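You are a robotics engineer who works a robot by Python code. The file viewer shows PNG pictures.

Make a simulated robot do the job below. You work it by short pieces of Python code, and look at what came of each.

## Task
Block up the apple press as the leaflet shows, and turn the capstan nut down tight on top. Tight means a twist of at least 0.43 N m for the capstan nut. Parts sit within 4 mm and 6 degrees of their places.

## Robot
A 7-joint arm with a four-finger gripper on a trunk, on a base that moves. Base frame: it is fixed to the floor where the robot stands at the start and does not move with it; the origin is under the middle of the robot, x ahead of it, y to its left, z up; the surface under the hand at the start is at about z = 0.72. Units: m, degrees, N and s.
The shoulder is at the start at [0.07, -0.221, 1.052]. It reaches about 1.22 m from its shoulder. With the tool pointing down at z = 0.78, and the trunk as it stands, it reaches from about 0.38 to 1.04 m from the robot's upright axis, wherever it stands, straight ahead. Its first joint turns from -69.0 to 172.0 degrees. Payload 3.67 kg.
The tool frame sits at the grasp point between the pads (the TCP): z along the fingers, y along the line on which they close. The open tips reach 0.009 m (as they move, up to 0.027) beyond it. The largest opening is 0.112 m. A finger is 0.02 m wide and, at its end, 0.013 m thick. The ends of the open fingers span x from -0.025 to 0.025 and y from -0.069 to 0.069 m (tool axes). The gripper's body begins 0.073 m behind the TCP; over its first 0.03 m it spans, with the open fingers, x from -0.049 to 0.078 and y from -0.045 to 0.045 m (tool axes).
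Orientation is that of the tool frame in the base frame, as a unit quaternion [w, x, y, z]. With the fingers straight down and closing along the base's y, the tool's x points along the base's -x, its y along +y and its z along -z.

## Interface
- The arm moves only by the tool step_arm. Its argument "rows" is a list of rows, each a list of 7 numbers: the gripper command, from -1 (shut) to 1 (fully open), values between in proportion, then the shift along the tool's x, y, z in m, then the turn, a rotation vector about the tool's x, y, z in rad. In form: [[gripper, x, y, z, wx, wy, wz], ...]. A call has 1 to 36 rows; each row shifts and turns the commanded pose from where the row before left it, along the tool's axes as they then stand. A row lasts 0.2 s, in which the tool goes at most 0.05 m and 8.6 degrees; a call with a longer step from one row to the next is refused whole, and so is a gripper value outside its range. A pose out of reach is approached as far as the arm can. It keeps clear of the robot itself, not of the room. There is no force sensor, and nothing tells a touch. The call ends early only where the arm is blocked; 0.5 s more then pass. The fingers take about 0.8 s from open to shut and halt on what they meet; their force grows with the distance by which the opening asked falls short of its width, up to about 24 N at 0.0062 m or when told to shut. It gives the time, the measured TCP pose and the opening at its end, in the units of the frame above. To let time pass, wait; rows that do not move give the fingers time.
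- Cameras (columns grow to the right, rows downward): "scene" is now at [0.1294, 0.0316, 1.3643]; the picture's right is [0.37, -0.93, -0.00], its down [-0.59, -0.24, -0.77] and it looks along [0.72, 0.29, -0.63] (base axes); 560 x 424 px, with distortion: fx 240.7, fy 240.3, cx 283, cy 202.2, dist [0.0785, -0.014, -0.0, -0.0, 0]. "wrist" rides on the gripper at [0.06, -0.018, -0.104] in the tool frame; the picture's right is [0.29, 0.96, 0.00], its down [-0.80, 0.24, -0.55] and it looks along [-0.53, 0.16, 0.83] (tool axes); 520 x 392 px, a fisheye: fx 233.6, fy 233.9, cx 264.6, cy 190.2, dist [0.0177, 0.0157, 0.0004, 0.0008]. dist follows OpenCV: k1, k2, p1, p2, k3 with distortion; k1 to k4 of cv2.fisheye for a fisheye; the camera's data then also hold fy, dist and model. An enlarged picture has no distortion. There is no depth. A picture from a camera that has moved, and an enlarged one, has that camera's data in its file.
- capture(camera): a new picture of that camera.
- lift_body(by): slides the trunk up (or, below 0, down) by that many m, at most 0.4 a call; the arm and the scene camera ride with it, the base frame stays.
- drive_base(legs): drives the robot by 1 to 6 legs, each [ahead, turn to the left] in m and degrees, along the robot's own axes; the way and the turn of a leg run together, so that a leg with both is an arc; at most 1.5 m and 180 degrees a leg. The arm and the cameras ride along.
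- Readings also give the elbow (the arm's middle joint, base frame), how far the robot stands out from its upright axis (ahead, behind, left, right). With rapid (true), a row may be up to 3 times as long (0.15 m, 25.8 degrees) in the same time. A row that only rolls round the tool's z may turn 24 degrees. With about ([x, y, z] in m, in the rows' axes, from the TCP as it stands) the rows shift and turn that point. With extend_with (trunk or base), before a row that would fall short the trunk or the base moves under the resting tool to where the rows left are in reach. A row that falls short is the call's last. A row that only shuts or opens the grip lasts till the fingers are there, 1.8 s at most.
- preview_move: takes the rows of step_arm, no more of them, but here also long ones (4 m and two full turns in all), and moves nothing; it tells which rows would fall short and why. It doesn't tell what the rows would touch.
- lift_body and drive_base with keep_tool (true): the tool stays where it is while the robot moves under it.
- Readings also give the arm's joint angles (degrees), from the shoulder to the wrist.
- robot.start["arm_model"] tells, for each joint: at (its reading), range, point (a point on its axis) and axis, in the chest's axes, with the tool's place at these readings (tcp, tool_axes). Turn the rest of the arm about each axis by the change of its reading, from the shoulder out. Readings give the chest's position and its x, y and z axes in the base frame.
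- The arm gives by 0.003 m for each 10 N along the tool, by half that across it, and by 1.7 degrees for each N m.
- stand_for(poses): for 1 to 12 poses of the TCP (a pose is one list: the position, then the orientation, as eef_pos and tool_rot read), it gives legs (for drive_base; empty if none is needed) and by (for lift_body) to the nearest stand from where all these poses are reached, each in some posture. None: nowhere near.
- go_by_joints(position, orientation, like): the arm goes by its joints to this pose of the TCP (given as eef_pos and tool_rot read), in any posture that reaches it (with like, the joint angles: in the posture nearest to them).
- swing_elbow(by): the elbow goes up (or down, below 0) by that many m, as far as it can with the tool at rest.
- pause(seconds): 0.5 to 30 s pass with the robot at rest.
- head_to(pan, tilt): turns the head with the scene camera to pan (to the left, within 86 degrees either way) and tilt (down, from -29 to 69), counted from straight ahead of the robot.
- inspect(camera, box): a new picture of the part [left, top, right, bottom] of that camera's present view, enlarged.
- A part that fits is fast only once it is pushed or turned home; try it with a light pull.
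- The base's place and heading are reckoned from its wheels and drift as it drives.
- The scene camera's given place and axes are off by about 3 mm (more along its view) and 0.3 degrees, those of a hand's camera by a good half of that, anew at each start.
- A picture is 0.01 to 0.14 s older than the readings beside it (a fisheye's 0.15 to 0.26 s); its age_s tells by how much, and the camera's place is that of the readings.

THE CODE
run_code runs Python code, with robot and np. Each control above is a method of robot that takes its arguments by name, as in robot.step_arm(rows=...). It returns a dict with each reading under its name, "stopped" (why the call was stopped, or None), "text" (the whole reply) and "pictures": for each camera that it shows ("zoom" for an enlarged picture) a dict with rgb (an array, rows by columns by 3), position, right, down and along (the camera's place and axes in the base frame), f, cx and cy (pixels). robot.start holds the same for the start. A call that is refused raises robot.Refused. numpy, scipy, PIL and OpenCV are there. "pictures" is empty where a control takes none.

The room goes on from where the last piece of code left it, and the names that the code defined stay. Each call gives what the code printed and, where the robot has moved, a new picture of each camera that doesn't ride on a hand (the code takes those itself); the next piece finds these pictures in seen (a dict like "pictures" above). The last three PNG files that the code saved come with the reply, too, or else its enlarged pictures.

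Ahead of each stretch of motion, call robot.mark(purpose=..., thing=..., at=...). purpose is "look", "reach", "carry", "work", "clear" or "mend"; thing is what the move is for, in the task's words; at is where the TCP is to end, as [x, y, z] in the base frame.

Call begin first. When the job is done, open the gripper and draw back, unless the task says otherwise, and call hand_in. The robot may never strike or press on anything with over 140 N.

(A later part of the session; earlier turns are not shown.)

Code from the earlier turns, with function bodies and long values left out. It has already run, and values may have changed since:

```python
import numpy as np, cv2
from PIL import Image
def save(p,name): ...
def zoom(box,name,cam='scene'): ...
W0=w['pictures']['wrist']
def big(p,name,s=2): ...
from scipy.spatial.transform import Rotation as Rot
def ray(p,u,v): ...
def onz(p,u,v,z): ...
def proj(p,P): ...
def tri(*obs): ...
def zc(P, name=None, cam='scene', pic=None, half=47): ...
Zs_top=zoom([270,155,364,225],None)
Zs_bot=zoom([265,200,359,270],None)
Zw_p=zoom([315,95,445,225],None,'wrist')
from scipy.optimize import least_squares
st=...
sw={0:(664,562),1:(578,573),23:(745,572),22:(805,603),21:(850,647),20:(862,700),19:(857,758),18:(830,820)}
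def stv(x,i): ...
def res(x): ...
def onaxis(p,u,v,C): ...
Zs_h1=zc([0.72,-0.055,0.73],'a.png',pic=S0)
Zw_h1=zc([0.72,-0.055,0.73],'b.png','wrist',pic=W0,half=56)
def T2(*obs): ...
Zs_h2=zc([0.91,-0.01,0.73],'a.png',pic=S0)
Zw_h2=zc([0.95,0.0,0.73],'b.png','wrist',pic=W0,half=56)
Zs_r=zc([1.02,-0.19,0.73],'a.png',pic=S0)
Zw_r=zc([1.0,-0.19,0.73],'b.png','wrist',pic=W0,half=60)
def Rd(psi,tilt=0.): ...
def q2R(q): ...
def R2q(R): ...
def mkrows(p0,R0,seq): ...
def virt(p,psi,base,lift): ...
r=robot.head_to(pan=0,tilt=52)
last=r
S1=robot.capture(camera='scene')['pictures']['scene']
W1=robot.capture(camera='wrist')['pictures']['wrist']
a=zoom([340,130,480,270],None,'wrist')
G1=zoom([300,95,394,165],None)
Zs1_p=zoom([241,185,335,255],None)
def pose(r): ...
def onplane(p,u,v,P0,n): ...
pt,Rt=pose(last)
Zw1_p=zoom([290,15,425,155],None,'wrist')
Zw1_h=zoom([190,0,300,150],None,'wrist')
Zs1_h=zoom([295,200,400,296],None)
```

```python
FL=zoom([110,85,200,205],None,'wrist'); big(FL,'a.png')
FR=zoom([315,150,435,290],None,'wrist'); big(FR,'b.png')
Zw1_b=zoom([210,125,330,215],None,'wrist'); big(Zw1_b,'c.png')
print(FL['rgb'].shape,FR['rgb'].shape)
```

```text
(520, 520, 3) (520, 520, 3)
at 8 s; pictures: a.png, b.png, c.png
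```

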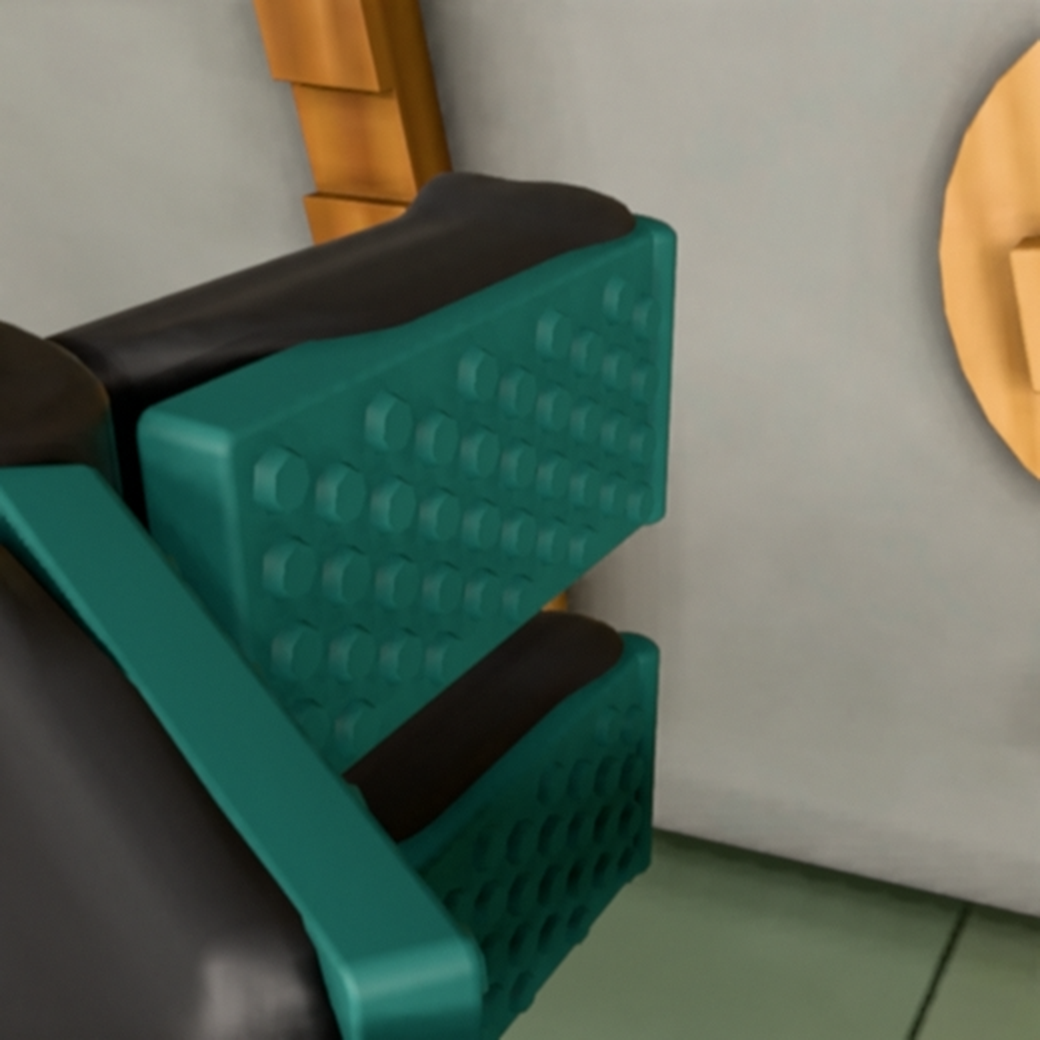

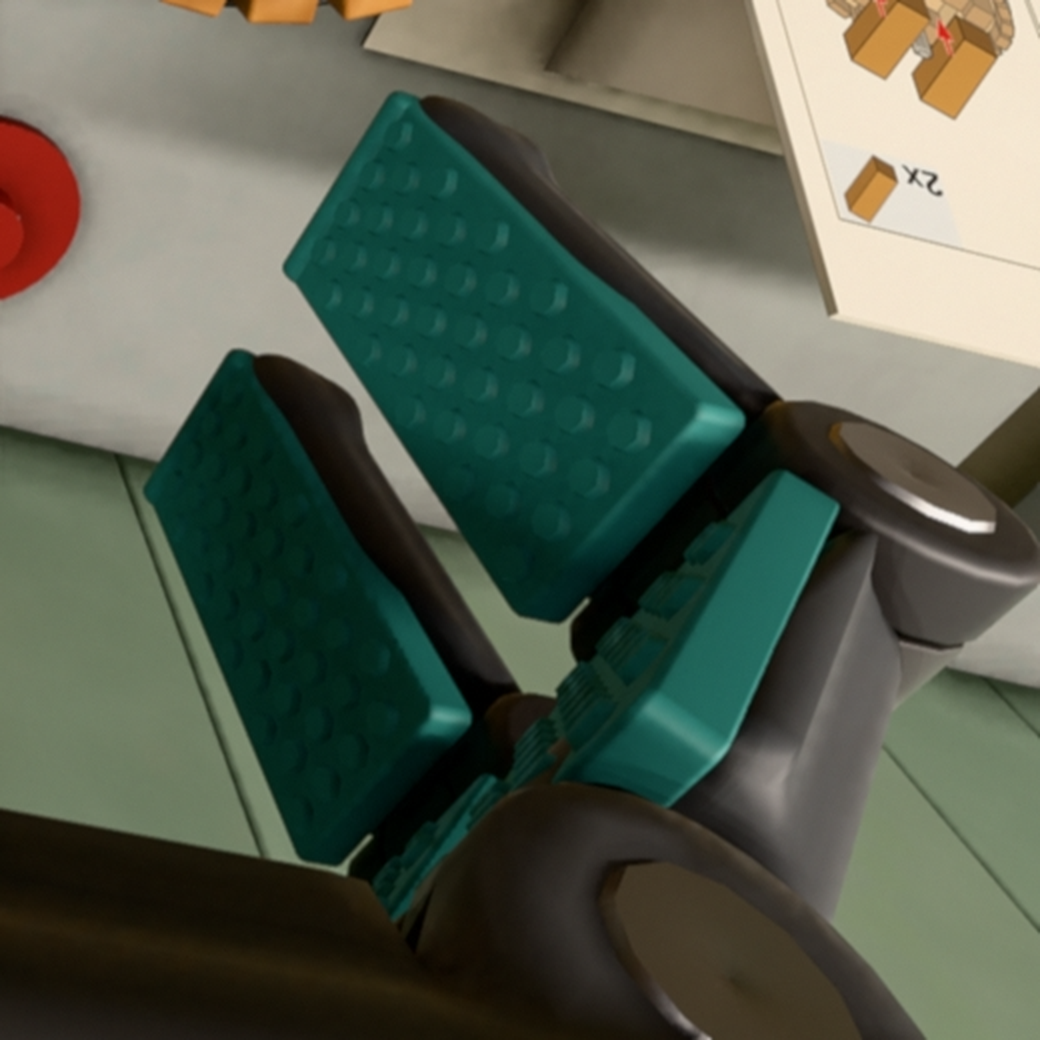

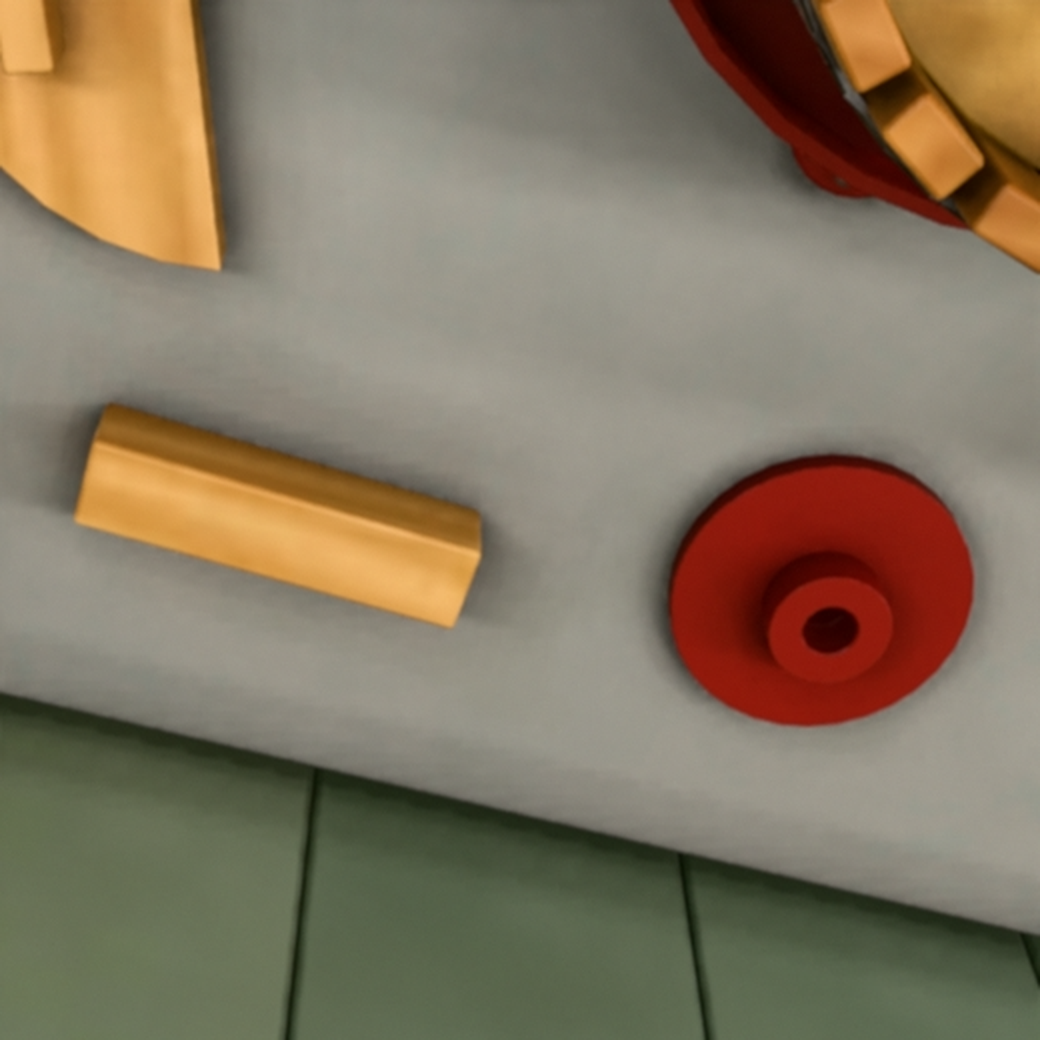

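```python
pads=[(FL,677,226,0.025,-1),(FL,665,521,0.005,-1),(FL,660,645,-0.005,-1),(FL,650,867,-0.025,-1),(FR,394,91,0.025,1),(FR,282,269,0.005,1),(FR,230,349,-0.005,1),(FR,143,493,-0.025,1)]
for p,u,v,x,s in pads:
    X=onplane(p,u/2,v/2,pt+Rt[:,2]*0.009,Rt[:,2]); print(x,s,Rt.T@(X-pt))
# observation store: (pic, camtype, view id, point name, u, v) with u,v in 2x pictures
OBS=[]
def add(pic,cam,view,d,s=2.,sig=2.0):
    for n,(u,v) in d.items(): OBS.append((pic,cam,view,n,u/s,v/s,sig/s))
add(Zs_top,'s','S0',{('st',i):uv for i,uv in st.items()}); add(Zw_p,'w','W0',{('st',i):uv for i,uv in sw.items()},sig=3)
add(Zs_top,'s','S0',{'screwtop':(573,84),'ribF':(545,565)}); add(Zw_p,'w','W0',{'ribF':(642,622),'boltR':(65,399)}); add(Zs_bot,'s','S0',{'boltR':(987,614)})
add(Zs_h1,'s','S0',{'h1N':(549,665),'h1F':(392,181),'h1Nb':(537,702),'h1cNL':(629,414),'h1cNR':(678,413),'h1cFL':(587,294),'h1cFR':(632,293)})
add(Zw_h1,'w','W0',{'h1N':(614,238),'h1F':(611,836),'h1Nb':(604,226),'h1cNL':(491,525),'h1cNR':(441,529),'h1cFL':(494,673),'h1cFR':(449,676)})
add(Zs_h2,'s','S0',{'h2N':(611,552),'h2F':(377,226),'h2Nb':(601,589),'h2cNL':(626,355),'h2cNR':(661,347),'h2cFL':(567,276),'h2cFR':(599,270),'p1NR':(431,108),'p1FR':(424,64),'p1NRb':(416,168)})
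add(Zw_h2,'w','W0',{'h2N':(537,232),'h2F':(666,643),'h2Nb':(530,209),'h2cNL':(486,472),'h2cNR':(447,481),'h2cFL':(519,569),'h2cFR':(483,578),'p1NR':(585,790),'p1FR':(579,848),'p1NRb':(580,736),'p1NL':(929,800),'p1FL':(915,857)})
add(Zs_r,'s','S0',{'n2NL':(776,624),'n2NR':(869,620),'n2FL':(566,357),'n2FR':(650,352),'n2NLb':(737,695),'p2NL':(455,296),'p2NR':(538,295),'p2FL':(342,98),'p2FR':(418,98),'p2NLb':(430,356)})
add(Zw_r,'w','W0',{'n2NL':(449,320),'n2NR':(362,333),'n2FL':(556,614),'n2FR':(481,625),'n2NLb':(468,274),'p2NL':(636,681),'p2NR':(561,684),'p2FL':(680,902),'p2FR':(611,904),'p2NLb':(646,634)})
s1={0:(562,762),1:(655,751),2:(741,719),3:(812,669),4:(863,606),5:(890,533),6:(894,457),7:(874,385),8:(835,321),9:(779,266),10:(711,225),11:(636,200),12:(552,192),13:(469,202),14:(393,227),15:(326,268),16:(273,322),17:(235,387),18:(218,459),19:(224,535),20:(255,607),21:(307,671),22:(380,722),23:(467,753)}
add(Zs1_p,'s','S1',{('st',i):uv for i,uv in s1.items()})
add(Zs1_p,'s','S1',{'screwtop':(561,266),'ribF':(561,697),'plate':(420,115),'p1NR':(1039,113),'p1FR':(1033,57),'p1NRb':(1030,157),'p1NL':(719,107),'p1FL':(720,50)})
w1={0:(645,260),1:(551,238),2:(446,254),3:(341,301),4:(250,374),5:(177,464),6:(130,563),7:(107,662),8:(107,753),9:(128,831),10:(166,893),11:(218,938),12:(280,968),13:(350,981),14:(424,974),15:(501,952),16:(578,910),17:(649,847),18:(712,769),19:(758,680),20:(787,581),21:(792,483),22:(771,392),23:(721,314)}
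add(Zw1_p,'w','W1',{('st',i):uv for i,uv in w1.items()},sig=3)
add(Zw1_p,'w','W1',{'screwtop':(598,732),'ribF':(598,359),'boltR':(39,301)})
add(Zw1_h,'w','W1',{'h1F':(602,501),'h1cNL':(546,96),'h1cNR':(506,89),'h1cFL':(530,264),'h1cFR':(491,256),'h2N':(456,581),'h2F':(501,985),'h2cNL':(386,763),'h2cNR':(356,765),'h2cFL':(400,864),'h2cFR':(371,865)})
add(Zw1_b,'w','W1',{'plate':(831,630),'p1NR':(95,441),'p1FR':(75,521),'p1NL':(481,553),'p1FL':(453,627),'p1NRb':(108,403),'h2F':(220,270)})
add(Zs1_h,'s','S1',{'h1N':(510,797),'h1F':(417,414),'h1cNL':(566,613),'h1cNR':(597,610),'h1cFL':(540,518),'h1cFR':(569,516),'h2N':(513,332),'h2F':(360,52),'h2Nb':(507,348),'h2cNL':(527,177),'h2cNR':(550,168),'h2cFL':(487,107),'h2cFR':(508,100),'boltR':(326,605),'n2NL':(995,298),'n2NR':(1055,288),'n2FL':(877,75),'n2FR':(932,66),'n2NLb':(972,331)})
GOBS=[(p,'w','W1',u/2,v/2,np.array([x,s*0.056,0.009]),(pt,Rt)) for p,u,v,x,s in pads]
KOBS=[(G1,'s','S1',225/2,648/2,1,(pt,Rt)),(G1,'s','S1',905/2,648/2,-1,(pt,Rt))]
def corr(p,m,viewerr=None,base=None):
    q=dict(p); A=np.stack([p['right'],p['down'],p['along']],1).astype(float)
    U,_,Vt=np.linalg.svd(A); A=U@Vt
    pos=np.array(p['position'],float)+A@m[:3]; A=A@Rot.from_rotvec(m[3:6]).as_matrix()
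    if viewerr is not None:
        pos=pos+viewerr[:3]; A=Rot.from_rotvec(viewerr[3:]).as_matrix()@A
    if base is not None:
        Rb=Rot.from_rotvec([0,0,base[3]]).as_matrix(); pos=Rb@pos+base[:3]; A=Rb@A
    q['position']=pos; q['right'],q['down'],q['along']=A.T
    return q
CAL={}
def BA(verbose=True):
    views=sorted({o[2] for o in OBS}); names=sorted({o[3] for o in OBS if isinstance(o[3],str)})
    X0={}
    for n in names:
        ob=[(o[0],o[4],o[5]) for o in OBS if o[3]==n]
        X0[n]=CAL.get('X',{}).get(n,None)
        if X0[n] is None: X0[n]=tri(*ob)[0] if len({o[2] for o in OBS if o[3]==n})>1 else onz(*ob[0],0.74)
    x0=np.concatenate([np.zeros(16),[0.7228,0.1647,0.934,0.092,0.279],np.zeros(3),np.zeros(6*len(views))]+[X0[n] for n in names])
    groups={}
    for o in OBS: groups.setdefault(id(o[0]),[]).append(o)
    def un(x):
        ve={v:x[24+6*i:30+6*i] for i,v in enumerate(views)}; k=24+6*len(views)
        return x[:6],x[6:12],x[12:16],x[16:21],x[21:24],ve,{n:x[k+3*i:k+3*i+3] for i,n in enumerate(names)}
    def f(x,det=False):
        mw,ms,b,bk,g,ve,X=un(x); r=[]; D=[]
        for gl in groups.values():
            p,cam,view=gl[0][:3]
            q=corr(p,mw if cam=='w' else ms,ve[view],b if view in('S0','W0') else None)
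            P=np.array([X[o[3]] if isinstance(o[3],str) else stv(bk,o[3][1]) for o in gl])
            e=(proj(q,P)-np.array([o[4:6] for o in gl]))/np.array([[o[6]] for o in gl]); r.append(e.ravel())
            if det: D+=[(view,o[3],ee) for o,ee in zip(gl,e)]
        for p,cam,view,u,v,Pt,(p0,R0) in GOBS:
            Pt=Pt+[g[0]*(1 if abs(abs(Pt[0]))>0.015 else -1)*np.sign(Pt[0]),g[1]*np.sign(Pt[1]),g[2]]
            e=(proj(corr(p,mw),p0+R0@Pt)[0]-[u,v])/3.; r.append(e)
            if det: D.append(('grip',Pt,e))
        for p,cam,view,u,v,s,(p0,R0) in KOBS:
            e=(proj(corr(p,ms,ve[view]),p0+R0@np.array([0.025,0.0685*s,-0.038]))[0]-[u,v])/np.array([2.,5.]); r.append(e)
            if det: D.append(('knuckle',s,e))
        r+=[mw/np.array([.0018,.0018,.0025,.003,.003,.003]),ms/np.array([.003,.003,.005,.0052,.0052,.0052]),b/np.array([.005,.005,.0005,.008]),g/np.array([.001,.0005,.0007])]
        for v in views: r.append(ve[v]/np.array([.0004]*3+[.0008]*3))
        if 'screwtop' in X: r.append((X['screwtop'][:2]-bk[:2])/0.0003)
        return D if det else np.concatenate(r)
    o=least_squares(f,x0,x_scale=0.001,loss='soft_l1',f_scale=2.)
    mw,ms,b,bk,g,ve,X=un(o.x)
    cov=np.linalg.pinv(o.jac.T@o.jac); sd=np.sqrt(np.diag(cov))
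    CAL.update(mw=mw,ms=ms,b=b,bk=bk,g=g,ve=ve,X=X)
    if verbose:
        print('mw',mw,'sd',sd[:6]); print('ms',ms,'sd',sd[6:12]); print('base',b); print('basket',bk,np.degrees(bk[4]),'sd',sd[16:21]); print('g',g,'rms',np.sqrt(np.mean(o.fun**2)))
        for v in views: print(v,ve[v])
        for d in f(o.x,True):
            if np.abs(d[2]).max()>2.5: print('big',d)
    return X
X=BA()
for n in X: print(n,X[n])
```

```text
0.025 -1 [ 0.0254 -0.0581  0.009 ]
0.005 -1 [ 0.005  -0.0581  0.009 ]
-0.005 -1 [-0.0048 -0.058   0.009 ]
-0.025 -1 [-0.025 -0.058  0.009]
0.025 1 [0.0255 0.0548 0.009 ]
0.005 1 [0.0056 0.0548 0.009 ]
-0.005 1 [-0.0045  0.0546  0.009 ]
-0.025 1 [-0.0247  0.0549  0.009 ]
mw [ 0.0013  0.0002  0.0016 -0.0022  0.0013  0.0014] sd [0.0003 0.0004 0.0009 0.0015 0.0018 0.0017]
ms [-0.0021 -0.0011 -0.0043  0.0041 -0.0051 -0.0005] sd [0.0013 0.0013 0.0019 0.0016 0.0018 0.0018]
base [ 0.0021  0.001  -0.0001 -0.0027]
basket [0.7301 0.1703 0.9335 0.0933 0.2826] 16.19338560611007 sd [0.0008 0.0008 0.0016 0.0004 0.0022]
g [ 0.     -0.0001  0.0001] rms 0.44462188635679123
S0 [ 0.     -0.0002 -0.0001  0.0001  0.0002 -0.0001]
S1 [-0.      0.0002  0.0001  0.     -0.0002  0.0002]
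W0 [-0.      0.0002  0.0001  0.0007  0.0004 -0.0002]
W1 [-0.     -0.     -0.0001 -0.0004 -0.0006  0.0002]
boltR [0.6963 0.0318 0.7292]
h1F [0.7926 0.0092 0.7379]
h1N [ 0.6345 -0.0537  0.7365]
h1Nb [ 0.6347 -0.0542  0.7206]
h1cFL [ 0.7465 -0.0473  0.7584]
h1cFR [ 0.7513 -0.0591  0.7582]
h1cNL [ 0.7071 -0.0626  0.7582]
h1cNR [ 0.7125 -0.0747  0.7577]
h2F [0.9885 0.0706 0.7371]
h2N [ 0.847  -0.0262  0.7374]
h2Nb [ 0.8481 -0.0267  0.7205]
h2cFL [0.9551 0.0045 0.7586]
h2cFR [ 0.9622 -0.0054  0.7587]
h2cNL [ 0.9201 -0.0187  0.7589]
h2cNR [ 0.9274 -0.0289  0.7594]
n2FL [ 1.0345 -0.1792  0.75  ]
n2FR [ 1.0467 -0.2052  0.7511]
n2NL [ 0.9172 -0.2354  0.7506]
n2NLb [ 0.9182 -0.2358  0.7189]
n2NR [ 0.9317 -0.2627  0.7489]
p1FL [1.0489 0.1894 0.7495]
p1FR [1.0789 0.0704 0.7498]
p1NL [1.0224 0.1831 0.7473]
p1NR [1.0517 0.0634 0.7488]
p1NRb [1.0521 0.0636 0.7211]
p2FL [ 1.176  -0.103   0.7491]
p2FR [ 1.1856 -0.1301  0.7495]
p2NL [ 1.0606 -0.1445  0.7478]
p2NLb [ 1.0609 -0.1444  0.7204]
p2NR [ 1.0695 -0.1713  0.749 ]
plate [0.9851 0.2928 0.7488]
ribF [0.6588 0.1498 0.934 ]
screwtop [0.7302 0.1703 1.0217]
at 8 s; pictures: none, as the robot has not moved
```

```python
from scipy.interpolate import BSpline
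from scipy.spatial.transform import Slerp
def G(w): return float(np.clip(2*w/0.112-1,-1,1))
def yaw(R): return np.degrees(np.arctan2(-R[1,0],-R[0,0]))
STATE=dict(psi=yaw(pose(last)[1]),g=1.0)
def curpsi():
    y=yaw(pose(last)[1]); return y+360*np.round((STATE['psi']-y)/360)
def plan(ctrl,psi1,g1=None,vmax=0.046,wmax=8.2,rot=(0.,1.),gr=(0.,0.6),endv=0.35,nmin=2,start=None):
    """smooth curve from the present pose through the control points (B-spline), yaw and grip changing on the way"""
    p0,R0=pose(last) if start is None else start
    psi0=curpsi()
    pts=np.array([p0]+[np.array(c,float) for c in ctrl]); n=len(pts); k=min(2,n-1)
    t=np.concatenate([np.zeros(k),np.linspace(0,1,n-k+1),np.ones(k)])
    uu=np.linspace(0,1,2001); Pc=BSpline(t,pts,k)(uu)
    s=np.concatenate([[0],np.cumsum(np.linalg.norm(np.diff(Pc,axis=0),axis=1))]); L=s[-1]; f=s/max(L,1e-9) if L>1e-6 else uu
    a=np.clip((f-rot[0])/(rot[1]-rot[0]),0,1); ps=psi0+(psi1-psi0)*a
    cost=np.maximum(np.diff(s)/vmax,np.abs(np.diff(ps))/wmax)+1e-12; c=np.concatenate([[0],np.cumsum(cost)])
    N=max(nmin,int(np.ceil(c[-1])))
    while True:
        wv=np.ones(N)
        if N>=4: wv[0]=0.55; wv[-1]=endv; wv[-2]=min(1,0.35+endv)
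        elif N>=2: wv[-1]=0.6
        if c[-1]/wv.sum()<=1.0: break
        N+=1
    cc=np.cumsum(wv)/wv.sum()*c[-1]
    g0=STATE['g']; g1=g0 if g1 is None else g1
    E=R0@Rd(psi0).T; ev=Rot.from_matrix(E).as_rotvec()
    seq=[]
    for j,ci in enumerate(cc):
        P=np.array([np.interp(ci,c,Pc[:,i]) for i in range(3)]); fj=np.interp(ci,c,f)
        b=np.clip((fj-gr[0])/(gr[1]-gr[0]),0,1)
        seq.append((P,Rot.from_rotvec(ev*(1-(j+1)/N)).as_matrix()@Rd(np.interp(ci,c,ps)),g0+(g1-g0)*b))
    return dict(rows=mkrows(p0,R0,seq),seq=seq,psi=psi1,g=g1)
def show(r):
    p,R=pose(r); print('t',r['time_s'],'p',p,'psi %.2f'%yaw(R),'z-axis',R[:,2],'gap',r['finger_gap'],'q',r['joint angles'],'elbow',r['elbow'],'chest z',r['chest position'][2],'stopped',r['stopped'])
def run(pl,extra=[],check=True):
    global last
    rows=pl['rows']+list(extra)
    if check:
        pv=robot.preview_move(rows=rows[:36])
        if 'every row is in reach' not in pv['text']: print('PREVIEW',pv['text']); return None
    for i in range(0,len(rows),36):
        last=robot.step_arm(rows=rows[i:i+36])
        if last['stopped']: break
    STATE['psi']=pl['psi']; STATE['g']=rows[-1][0]; show(last); return last
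def hold(g,n=1): return [[float(g),0,0,0,0,0,0]]*n
def cap(cam): return robot.capture(camera=cam)['pictures'][cam]
def cw(p): return corr(p,CAL['mw'])
def cs(p): return corr(p,CAL['ms'])
c1=np.mean([X['h1c'+k] for k in('NL','NR','FL','FR')],0)
robot.mark(purpose='reach',thing='first half-board',at=[c1[0],c1[1],0.7675])
pl=plan([[c1[0],c1[1],0.98],[c1[0],c1[1],0.82]],21.7,G(0.045))
print(len(pl['rows']))
run(pl)
W2=cap('wrist'); big(W2,'w.png')
```

```text
10
t 10.3 p [ 0.7312 -0.0616  0.819 ] psi 21.68 z-axis [ 0.  0. -1.] gap 0.0458 q [118.3, -4.9, -4.2, 128.3, -31.9, 11.4, 27.8] elbow [0.7603, -0.0009, 1.5178] chest z 1.3024 stopped None
at 10 s; pictures: scene, w.png
```

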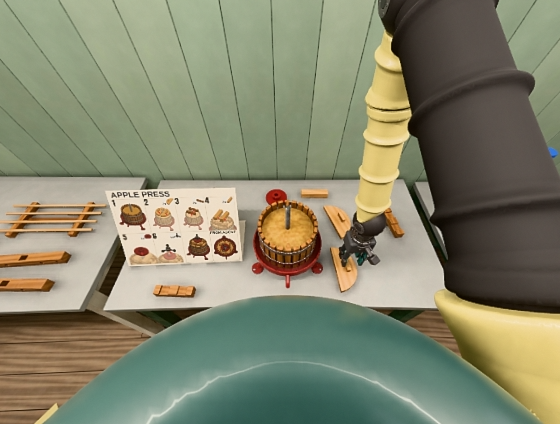

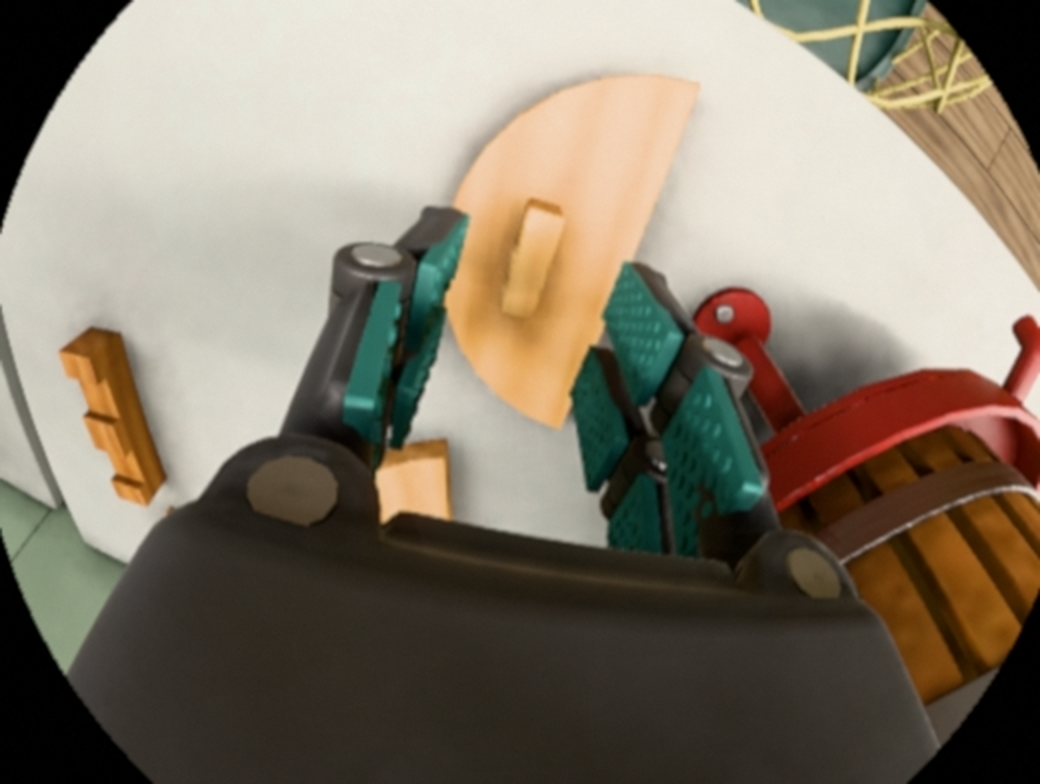

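```python
from PIL import ImageDraw
CAMP=pt@np.zeros((3,3))+Rt.T@(W1['position']-pt); CAMA=Rt.T@np.stack([W1['right'],W1['down'],W1['along']],1)
print('cam in tool',CAMP, pose(last)[1].T@(W2['position']-pose(last)[0]))
def ov(p,name,pts=(),lines=(),cam='w',s=2):
    q=cw(p) if cam=='w' else cs(p)
    im=Image.fromarray(p['rgb']).resize((p['rgb'].shape[1]*s,p['rgb'].shape[0]*s),Image.LANCZOS); d=ImageDraw.Draw(im)
    for P in pts:
        u,v=proj(q,P)[0]*s; d.ellipse([u-2,v-2,u+2,v+2],fill=(0,0,255))
    for Ln in lines:
        uv=proj(q,np.array(Ln))*s; d.line([tuple(a) for a in uv],fill=(0,0,255),width=1)
    im.save(name)
Z2=zoom([215,25,365,225],None,'wrist'); ov(Z2,'a.png',[X[k] for k in X if k.startswith('h1')]+[X['boltR']])
Z2b=zoom([235,90,305,170],None,'wrist'); ov(Z2b,'b.png',[X[k] for k in X if k.startswith('h1')])
print(Z2['position'],W2['position'])
```

```text
cam in tool [ 0.0593 -0.0183 -0.1028] [ 0.0595 -0.0191 -0.1038]
[ 0.6829 -0.1013  0.9228] [ 0.6829 -0.1013  0.9228]
at 10 s; pictures: a.png, b.png
```

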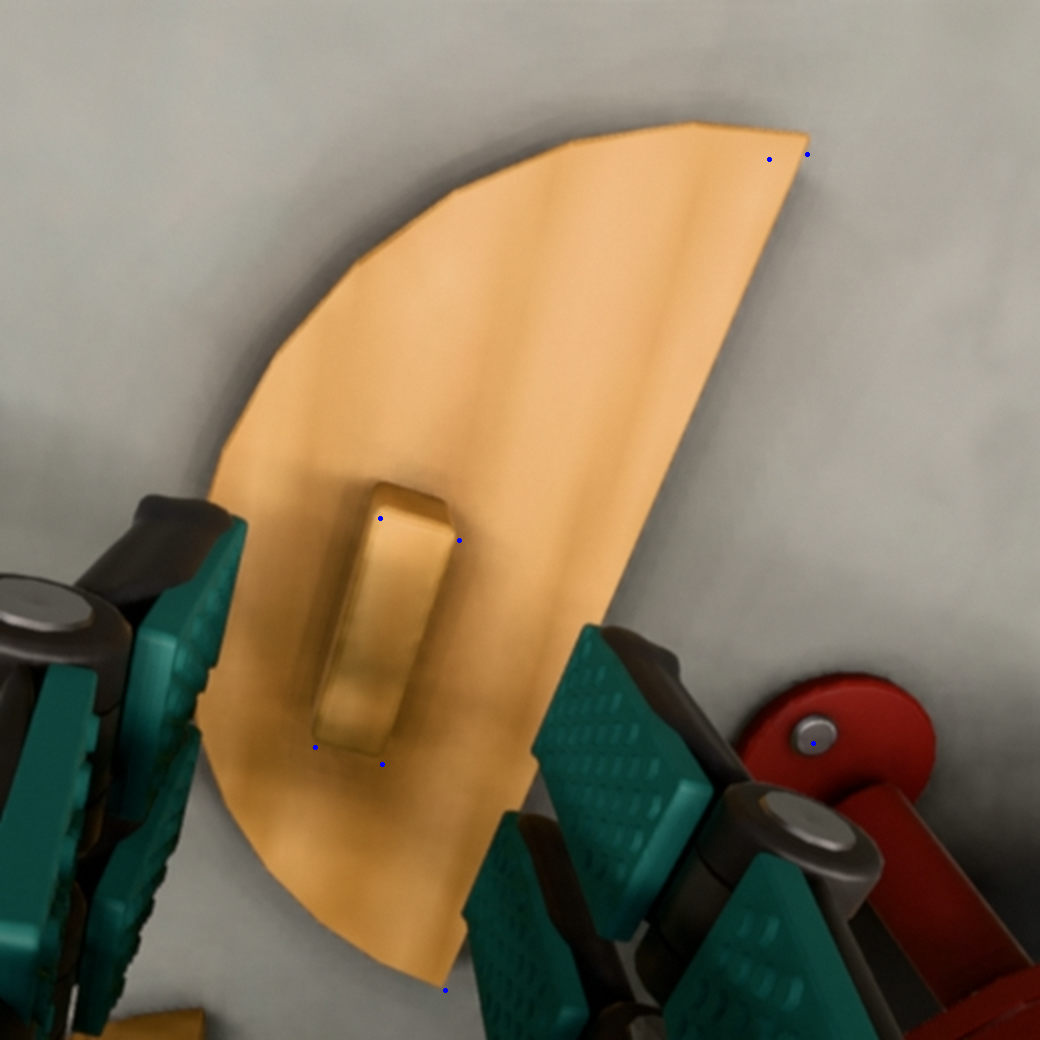

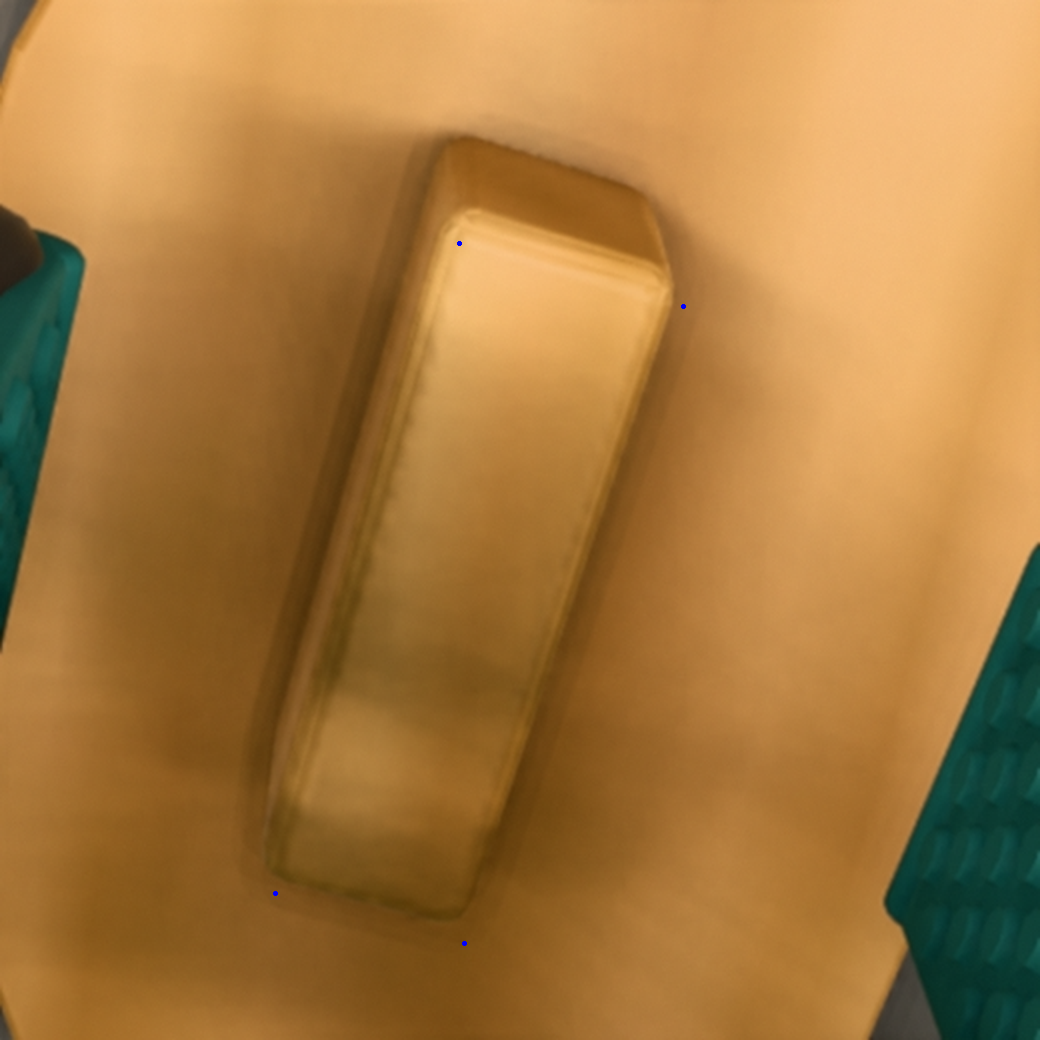

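```python
CT=[]
def logcam(Wp,r):
    p,R=pose(r); CT.append((R.T@(Wp['position']-p),R.T@np.stack([Wp['right'],Wp['down'],Wp['along']],1)))
logcam(W0,robot.start); CT.append((CAMP,CAMA)); logcam(W2,last)
def nominal():
    cp=np.clip(np.mean([c[0] for c in CT],0),[0.0595,-0.0185,-0.1045],[0.0605,-0.0175,-0.1035])
    return cp,Rot.from_matrix([c[1] for c in CT]).mean().as_matrix()
def toolof(Wp):
    cp,ca=nominal(); A=Rot.from_matrix(np.stack([Wp['right'],Wp['down'],Wp['along']],1)).as_matrix()
    R=A@ca.T; return Wp['position']-R@cp,R
print(nominal(),[np.degrees(Rot.from_matrix(c[1]@nominal()[1].T).as_rotvec()) for c in CT])
GOBS=[(p,'w','W1',u/2,v/2,np.array([x,s*0.056,0.009]),toolof(W1)) for p,u,v,x,s in pads]
add(Z2,'w','W2',{'h1N':(810,134),'h1F':(443,987),'boltR':(814,734)},sig=2.5)
add(Z2b,'w','W2',{'h1cNL':(677,277),'h1cNR':(456,207),'h1cFL':(466,925),'h1cFR':(270,873)},sig=7)
X=BA()
for n in X:
    if n.startswith('h1'): print(n,X[n])
c1=np.mean([X['h1c'+k] for k in('NL','NR','FL','FR')],0); d=X['h1F']-X['h1N']; print(c1,np.degrees(np.arctan2(d[1],d[0])),np.linalg.norm(d),toolof(W2)[0])
```

```text
(array([ 0.0595, -0.0185, -0.1035]), array([[ 0.2877, -0.798 , -0.5296],
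       [ 0.9577,  0.2395,  0.1595],
       [-0.0004, -0.5531,  0.8331]])) [array([ 0.1683, -0.0293,  0.0408]), array([-0.0922, -0.0184, -0.0516]), array([-0.076 ,  0.0477,  0.0108])]
mw [ 0.0017  0.0004  0.0022 -0.0006  0.0009  0.0012] sd [0.0003 0.0004 0.0009 0.0013 0.0016 0.0016]
ms [-0.0025 -0.0015 -0.0045  0.0026 -0.0049 -0.0007] sd [0.0012 0.0012 0.0014 0.0014 0.0018 0.0016]
base [ 0.0014  0.0004  0.0001 -0.0026]
basket [0.7296 0.1701 0.9328 0.0934 0.2827] 16.19719457552378 sd [0.0006 0.0006 0.0011 0.0002 0.0021]
g [ 0.     -0.      0.0001] rms 0.45633117674528567
S0 [ 0.0001 -0.0001 -0.0001  0.0002  0.0002  0.    ]
S1 [-0.      0.0002  0.0002 -0.0001 -0.0002  0.0001]
W0 [-0.      0.0001  0.0002  0.0007  0.0002 -0.0002]
W1 [-0.0002 -0.0003 -0.0002 -0.0007 -0.0002  0.0004]
W2 [ 0.0003  0.0003 -0.0001  0.0002 -0.0001 -0.0002]
big ('S0', ('st', 0), array([-0.3691,  2.52  ]))
h1F [0.7919 0.0087 0.7372]
h1N [ 0.6332 -0.0545  0.7365]
h1Nb [ 0.6338 -0.0547  0.7201]
h1cFL [ 0.7456 -0.0476  0.758 ]
h1cFR [ 0.7506 -0.0595  0.7577]
h1cNL [ 0.7064 -0.0632  0.7575]
h1cNR [ 0.7116 -0.0753  0.757 ]
[ 0.7285 -0.0614  0.7576] 21.706902817779063 0.17076122071579913 [ 0.7312 -0.062   0.8193]
at 10 s; pictures: none, as the robot has not moved
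```

```python
pl=plan([[c1[0],c1[1],0.79],[c1[0],c1[1],0.768]],21.7,G(0.032),vmax=0.025)
run(pl)
last=robot.step_arm(rows=hold(-1)); STATE['g']=-1; show(last)
W3=cap('wrist'); logcam(W3,last); big(W3,'w.png')
Z3=zoom([205,0,385,250],None,'wrist'); ov(Z3,'a.png',[X[k] for k in X if k.startswith('h1')]+[X['boltR']])
```

```text
t 11.4 p [ 0.7264 -0.0603  0.7673] psi 21.56 z-axis [-0.0016 -0.0023 -1.    ] gap 0.0326 q [111.9, -6.8, -5.2, 125.2, -29.8, 14.9, 27.5] elbow [0.7755, 0.0206, 1.4612] chest z 1.3025 stopped None
t 11.9 p [ 0.7268 -0.0604  0.7669] psi 21.56 z-axis [-0.002  -0.0004 -1.    ] gap 0.0141 q [111.9, -6.7, -5.2, 125.1, -29.9, 14.9, 27.5] elbow [0.7759, 0.0224, 1.4596] chest z 1.3024 stopped None
at 12 s; pictures: scene, w.png, a.png
```

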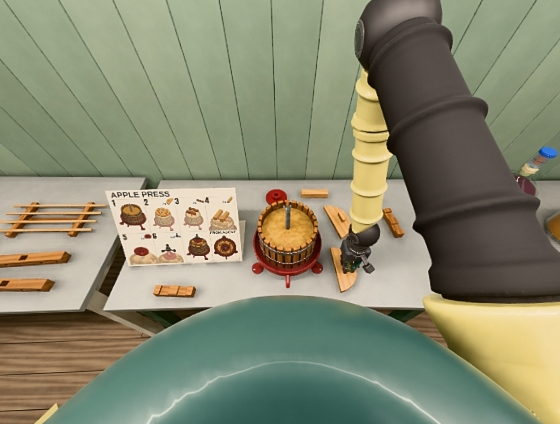

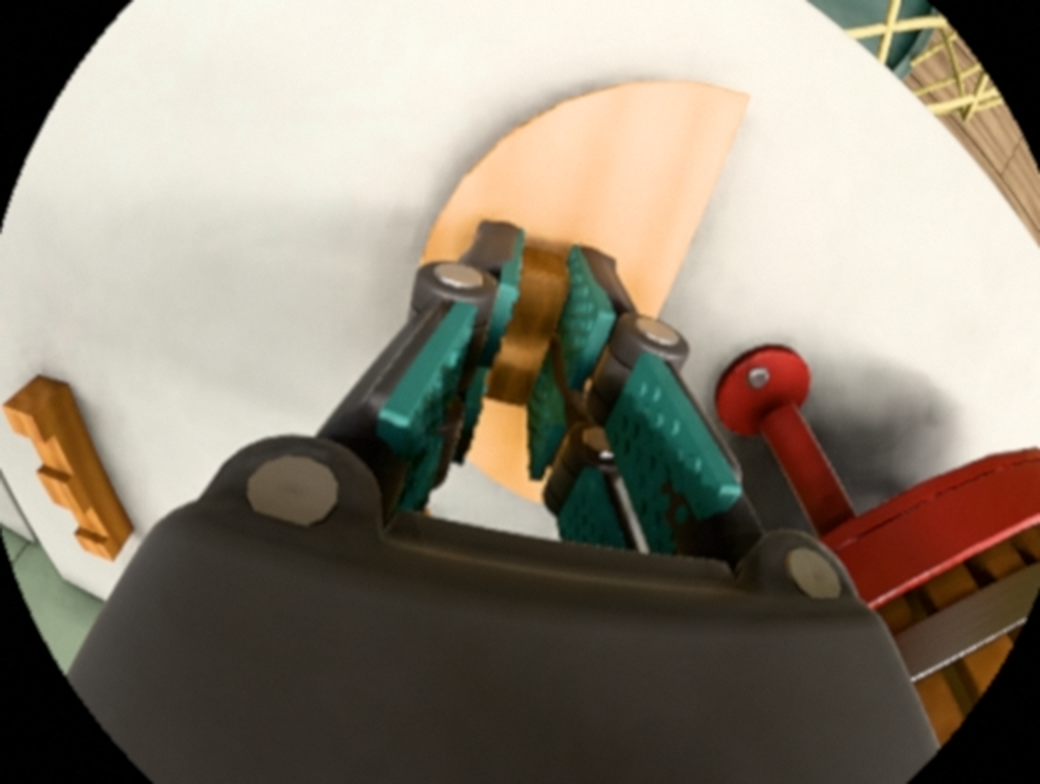

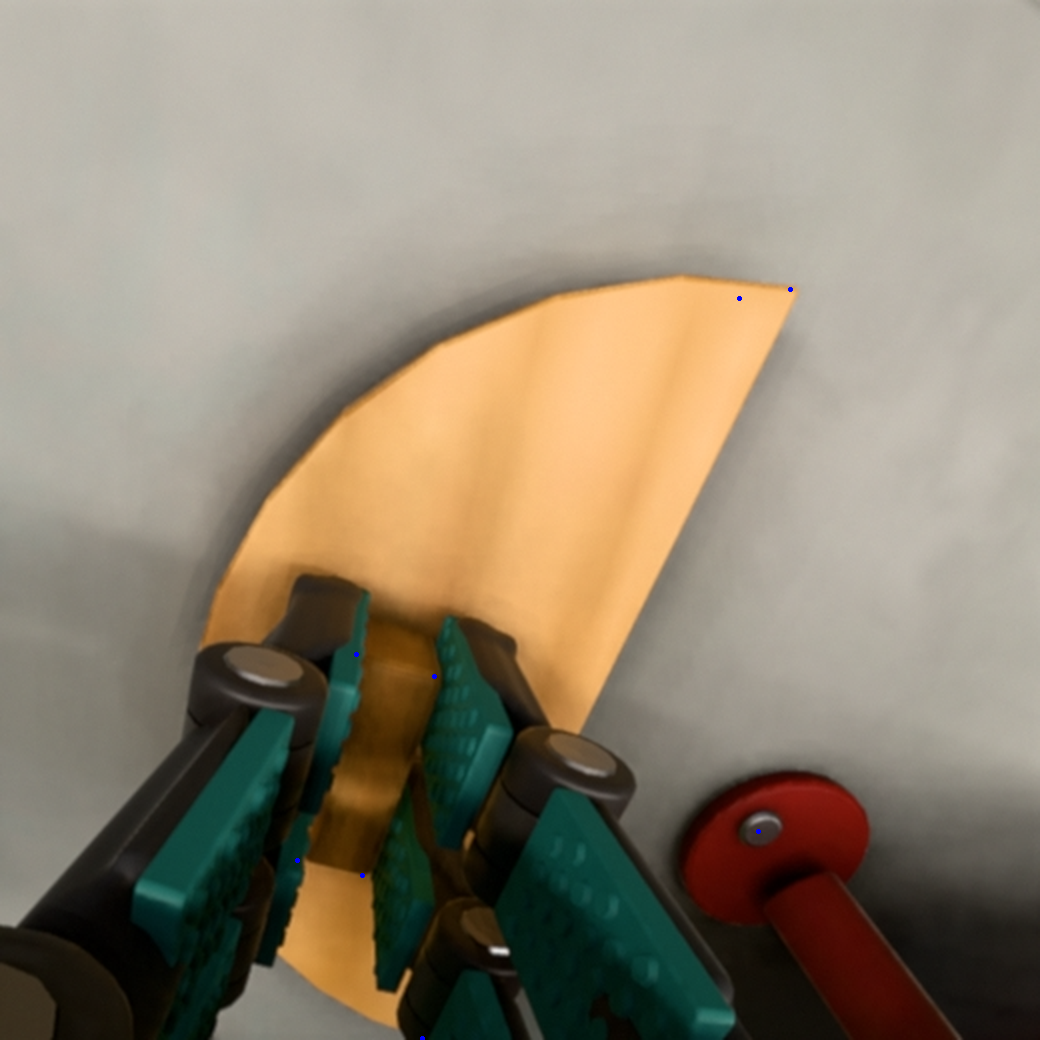

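```python
def fitcirc(P):
    P=np.array(P)[:,:2]; o=least_squares(lambda x:np.linalg.norm(P-x[:2],axis=1)-x[2],[*P.mean(0),0.08]); return o.x,o.fun
q=cw(Z2); V=[onz(q,u/2,v/2,0.7368) for u,v in [(810,134),(696,122),(573,142),(455,190),(354,265),(276,354),(222,450),(443,987),(384,961),(320,920),(266,868),(227,805)]]
cc,e=fitcirc(V); print('circle',cc,e)
dN=(V[7]-V[0])[:2]; dN/=np.linalg.norm(dN); nN=np.array([dN[1],-dN[0]]); print('chord off',(V[0][:2]-cc[:2])@nN,'cleat off',(c1[:2]-cc[:2])@nN,(c1[:2]-cc[:2])@dN,np.degrees(np.arctan2(dN[1],dN[0])))
q=cw(Z3); V3=[onz(q,u/2,v/2,0.7368) for u,v in [(799,291),(683,276),(555,296),(440,344),(343,410),(268,496),(218,594)]]; Lp=onz(q,583/2,730/2,0.7368)
p3,R3=toolof(W3)
print([ (a-b)[:2] for a,b in zip(V3,V)]); d3=(Lp-V3[0])[:2]; print(np.degrees(np.arctan2(d3[1],d3[0])),p3,yaw(R3))
# basket inner: stave inner top edges and screw width from the earlier wrist view
bk=CAL['bk']; q=corr(Zw1_p,CAL['mw'],CAL['ve']['W1'])
for uv in [(214,443),(172,511),(160,535),(138,604),(130,630),(122,696),(290,358),(236,421),(384,302),(484,266),(606,268),(769,446),(772,525),(786,546),(765,617)]:
    P=onz(q,uv[0]/2,uv[1]/2,bk[2]); print(round(np.linalg.norm(P[:2]-bk[:2]),4),end=' ')
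q=corr(Zs1_p,CAL['ms'],CAL['ve']['S1']); print()
for uv in [(237,433),(237,485),(875,431),(877,483),(527,746),(595,746),(522,205),(582,205)]:
    P=onz(q,uv[0]/2,uv[1]/2,bk[2]); print(round(np.linalg.norm(P[:2]-bk[:2]),4),end=' ')
print()
for uv in [(249,520),(863,520),(556,270)]:
    print(onz(q,uv[0]/2,uv[1]/2,0.905)[:2]-bk[:2],end=' ')
print(onaxis(q,556/2,511/2,bk[:2]),np.linalg.norm(onz(q,529/2,280/2,1.015)-onz(q,591/2,280/2,1.015)))
```

```text
circle [ 0.7093 -0.0149  0.0863] [ 0.0001  0.     -0.0001  0.0001 -0.0001 -0.0001  0.      0.0001 -0.0003 -0.0001  0.0003 -0.0001]
chord off 0.008897790058777895 cleat off 0.050292849786958395 0.0005609590932339516 21.8565926418811
[array([-0.0002,  0.0017]), array([-0.0003,  0.0013]), array([-0.0001,  0.0009]), array([-0.0004,  0.0014]), array([-0.0016,  0.0012]), array([-0.0015,  0.0013]), array([-0.0002,  0.0022])]
22.10070892733466 [ 0.7261 -0.0616  0.7686] 21.621526704784216
0.0891 0.089 0.0891 0.0883 0.0887 0.0887 0.0897 0.0882 0.0885 0.0891 0.0898 0.0898 0.0884 0.0921 0.0897 
0.089 0.0881 0.0891 0.0883 0.0885 0.0886 0.0893 0.0893 
[-0.0265  0.0826] [ 0.0214 -0.0845] [0.0828 0.0225] [0.7297 0.1698 0.9054] 0.015724034572111346
at 12 s; pictures: none, as the robot has not moved
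```

```python
CMD=dict(p=np.array([0.7265,-0.0607,0.7677]),R=Rot.from_rotvec([-0.0008,0.001,0]).as_matrix()@Rd(21.6))
_plan=plan
def plan(ctrl,psi1,g1=None,**k):
    return _plan(ctrl,psi1,g1,start=(CMD['p'],CMD['R']),**k)
def curpsi():
    y=yaw(CMD['R']); return y+360*np.round((STATE['psi']-y)/360)
ERR=[]
def step(rows,**k):
    global last
    last=robot.step_arm(rows=rows,**k)
    for r_ in rows:
        CMD['p']=CMD['p']+CMD['R']@np.array(r_[1:4]); CMD['R']=CMD['R']@Rot.from_rotvec(r_[4:7]).as_matrix()
        STATE['psi']=curpsi()
    STATE['g']=rows[-1][0]
    p,R=pose(last); e=p-CMD['p']; er=np.degrees(Rot.from_matrix(R@CMD['R'].T).as_rotvec()); ERR.append((e,er))
    show(last); print('   err mm',e*1000,'deg',er)
    if last['stopped']: print(last['text'])
    return last
def run(pl,extra=[],check=True):
    rows=pl['rows']+list(extra)
    if check:
        pv=robot.preview_move(rows=rows[:36])
        if 'every row is in reach' not in pv['text']: print('PREVIEW',pv['text']); raise RuntimeError('preview')
    for i in range(0,len(rows),36):
        step(rows[i:i+36])
        if last['stopped']: raise RuntimeError('stopped')
def basis():
    bk=CAL['bk']; a=bk[4]
    return np.array([bk[0],bk[1],0]),np.array([np.cos(a),np.sin(a),0]),np.array([-np.sin(a),np.cos(a),0]),np.degrees(a)
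def PP(u,v,z):
    C,U,V,_=basis(); return C+U*u+V*v+[0,0,z]
def inP(P):
    C,U,V,_=basis(); d=np.array(P)-C; return np.array([d@U,d@V,d[2]])
tg=PP(-0.0017,-0.051,0.990)
robot.mark(purpose='carry',thing='first half-board',at=list(PP(-0.0017,-0.051,0.953)))
pl=plan([[CMD['p'][0],CMD['p'][1],1.02],PP(-0.0017,-0.10,1.02),PP(-0.0017,-0.053,1.015),tg],15.9,rot=(0.2,0.85),endv=0.25)
for P,R,g in pl['seq']: print(inP(P),round(yaw(R),1))
```

```text
[-0.0673 -0.2207  0.7917] 21.6
[-0.0667 -0.2195  0.8353] 21.6
[-0.0653 -0.217   0.8789] 21.0
[-0.0627 -0.2122  0.9222] 20.0
[-0.0581 -0.2037  0.9647] 19.1
[-0.0491 -0.1872  1.0038] 18.2
[-0.0308 -0.1535  1.02  ] 17.2
[-0.0119 -0.1142  1.0195] 16.3
[-0.0017 -0.0722  1.0168] 15.9
[-0.0017 -0.0532  1.0007] 15.9
[-0.0017 -0.051   0.99  ] 15.9
at 12 s; pictures: none, as the robot has not moved
```

```python
run(pl)
W4=cap('wrist'); logcam(W4,last); big(W4,'w.png'); S4=cap('scene')
def circ(c,r,z,n=72): return [[c[0]+r*np.cos(a),c[1]+r*np.sin(a),z] for a in np.linspace(0,2*np.pi,n+1)]
bk=CAL['bk']
Z4=zoom([190,0,440,270],None,'wrist'); ov(Z4,'a.png',[stv(bk,i) for i in range(24)]+[X['screwtop'],X['ribF']])
Zs4=zoom([241,185,335,255],None); ov(Zs4,'b.png',[stv(bk,i) for i in range(24)]+[X['screwtop'],X['ribF']],cam='s')
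```

```text
t 14.6 p [0.741  0.119  0.9911] psi 16.21 z-axis [-0.0003  0.002  -1.    ] gap 0.0141 q [139.4, -7.6, 16.4, 126.0, -20.7, -13.8, 37.2] elbow [0.6427, 0.0061, 1.6696] chest z 1.3024 stopped None
   err mm [-1.1927 -1.6856  1.1   ] deg [0.1135 0.0158 0.3116]
at 15 s; pictures: scene, w.png, a.png, b.png
```

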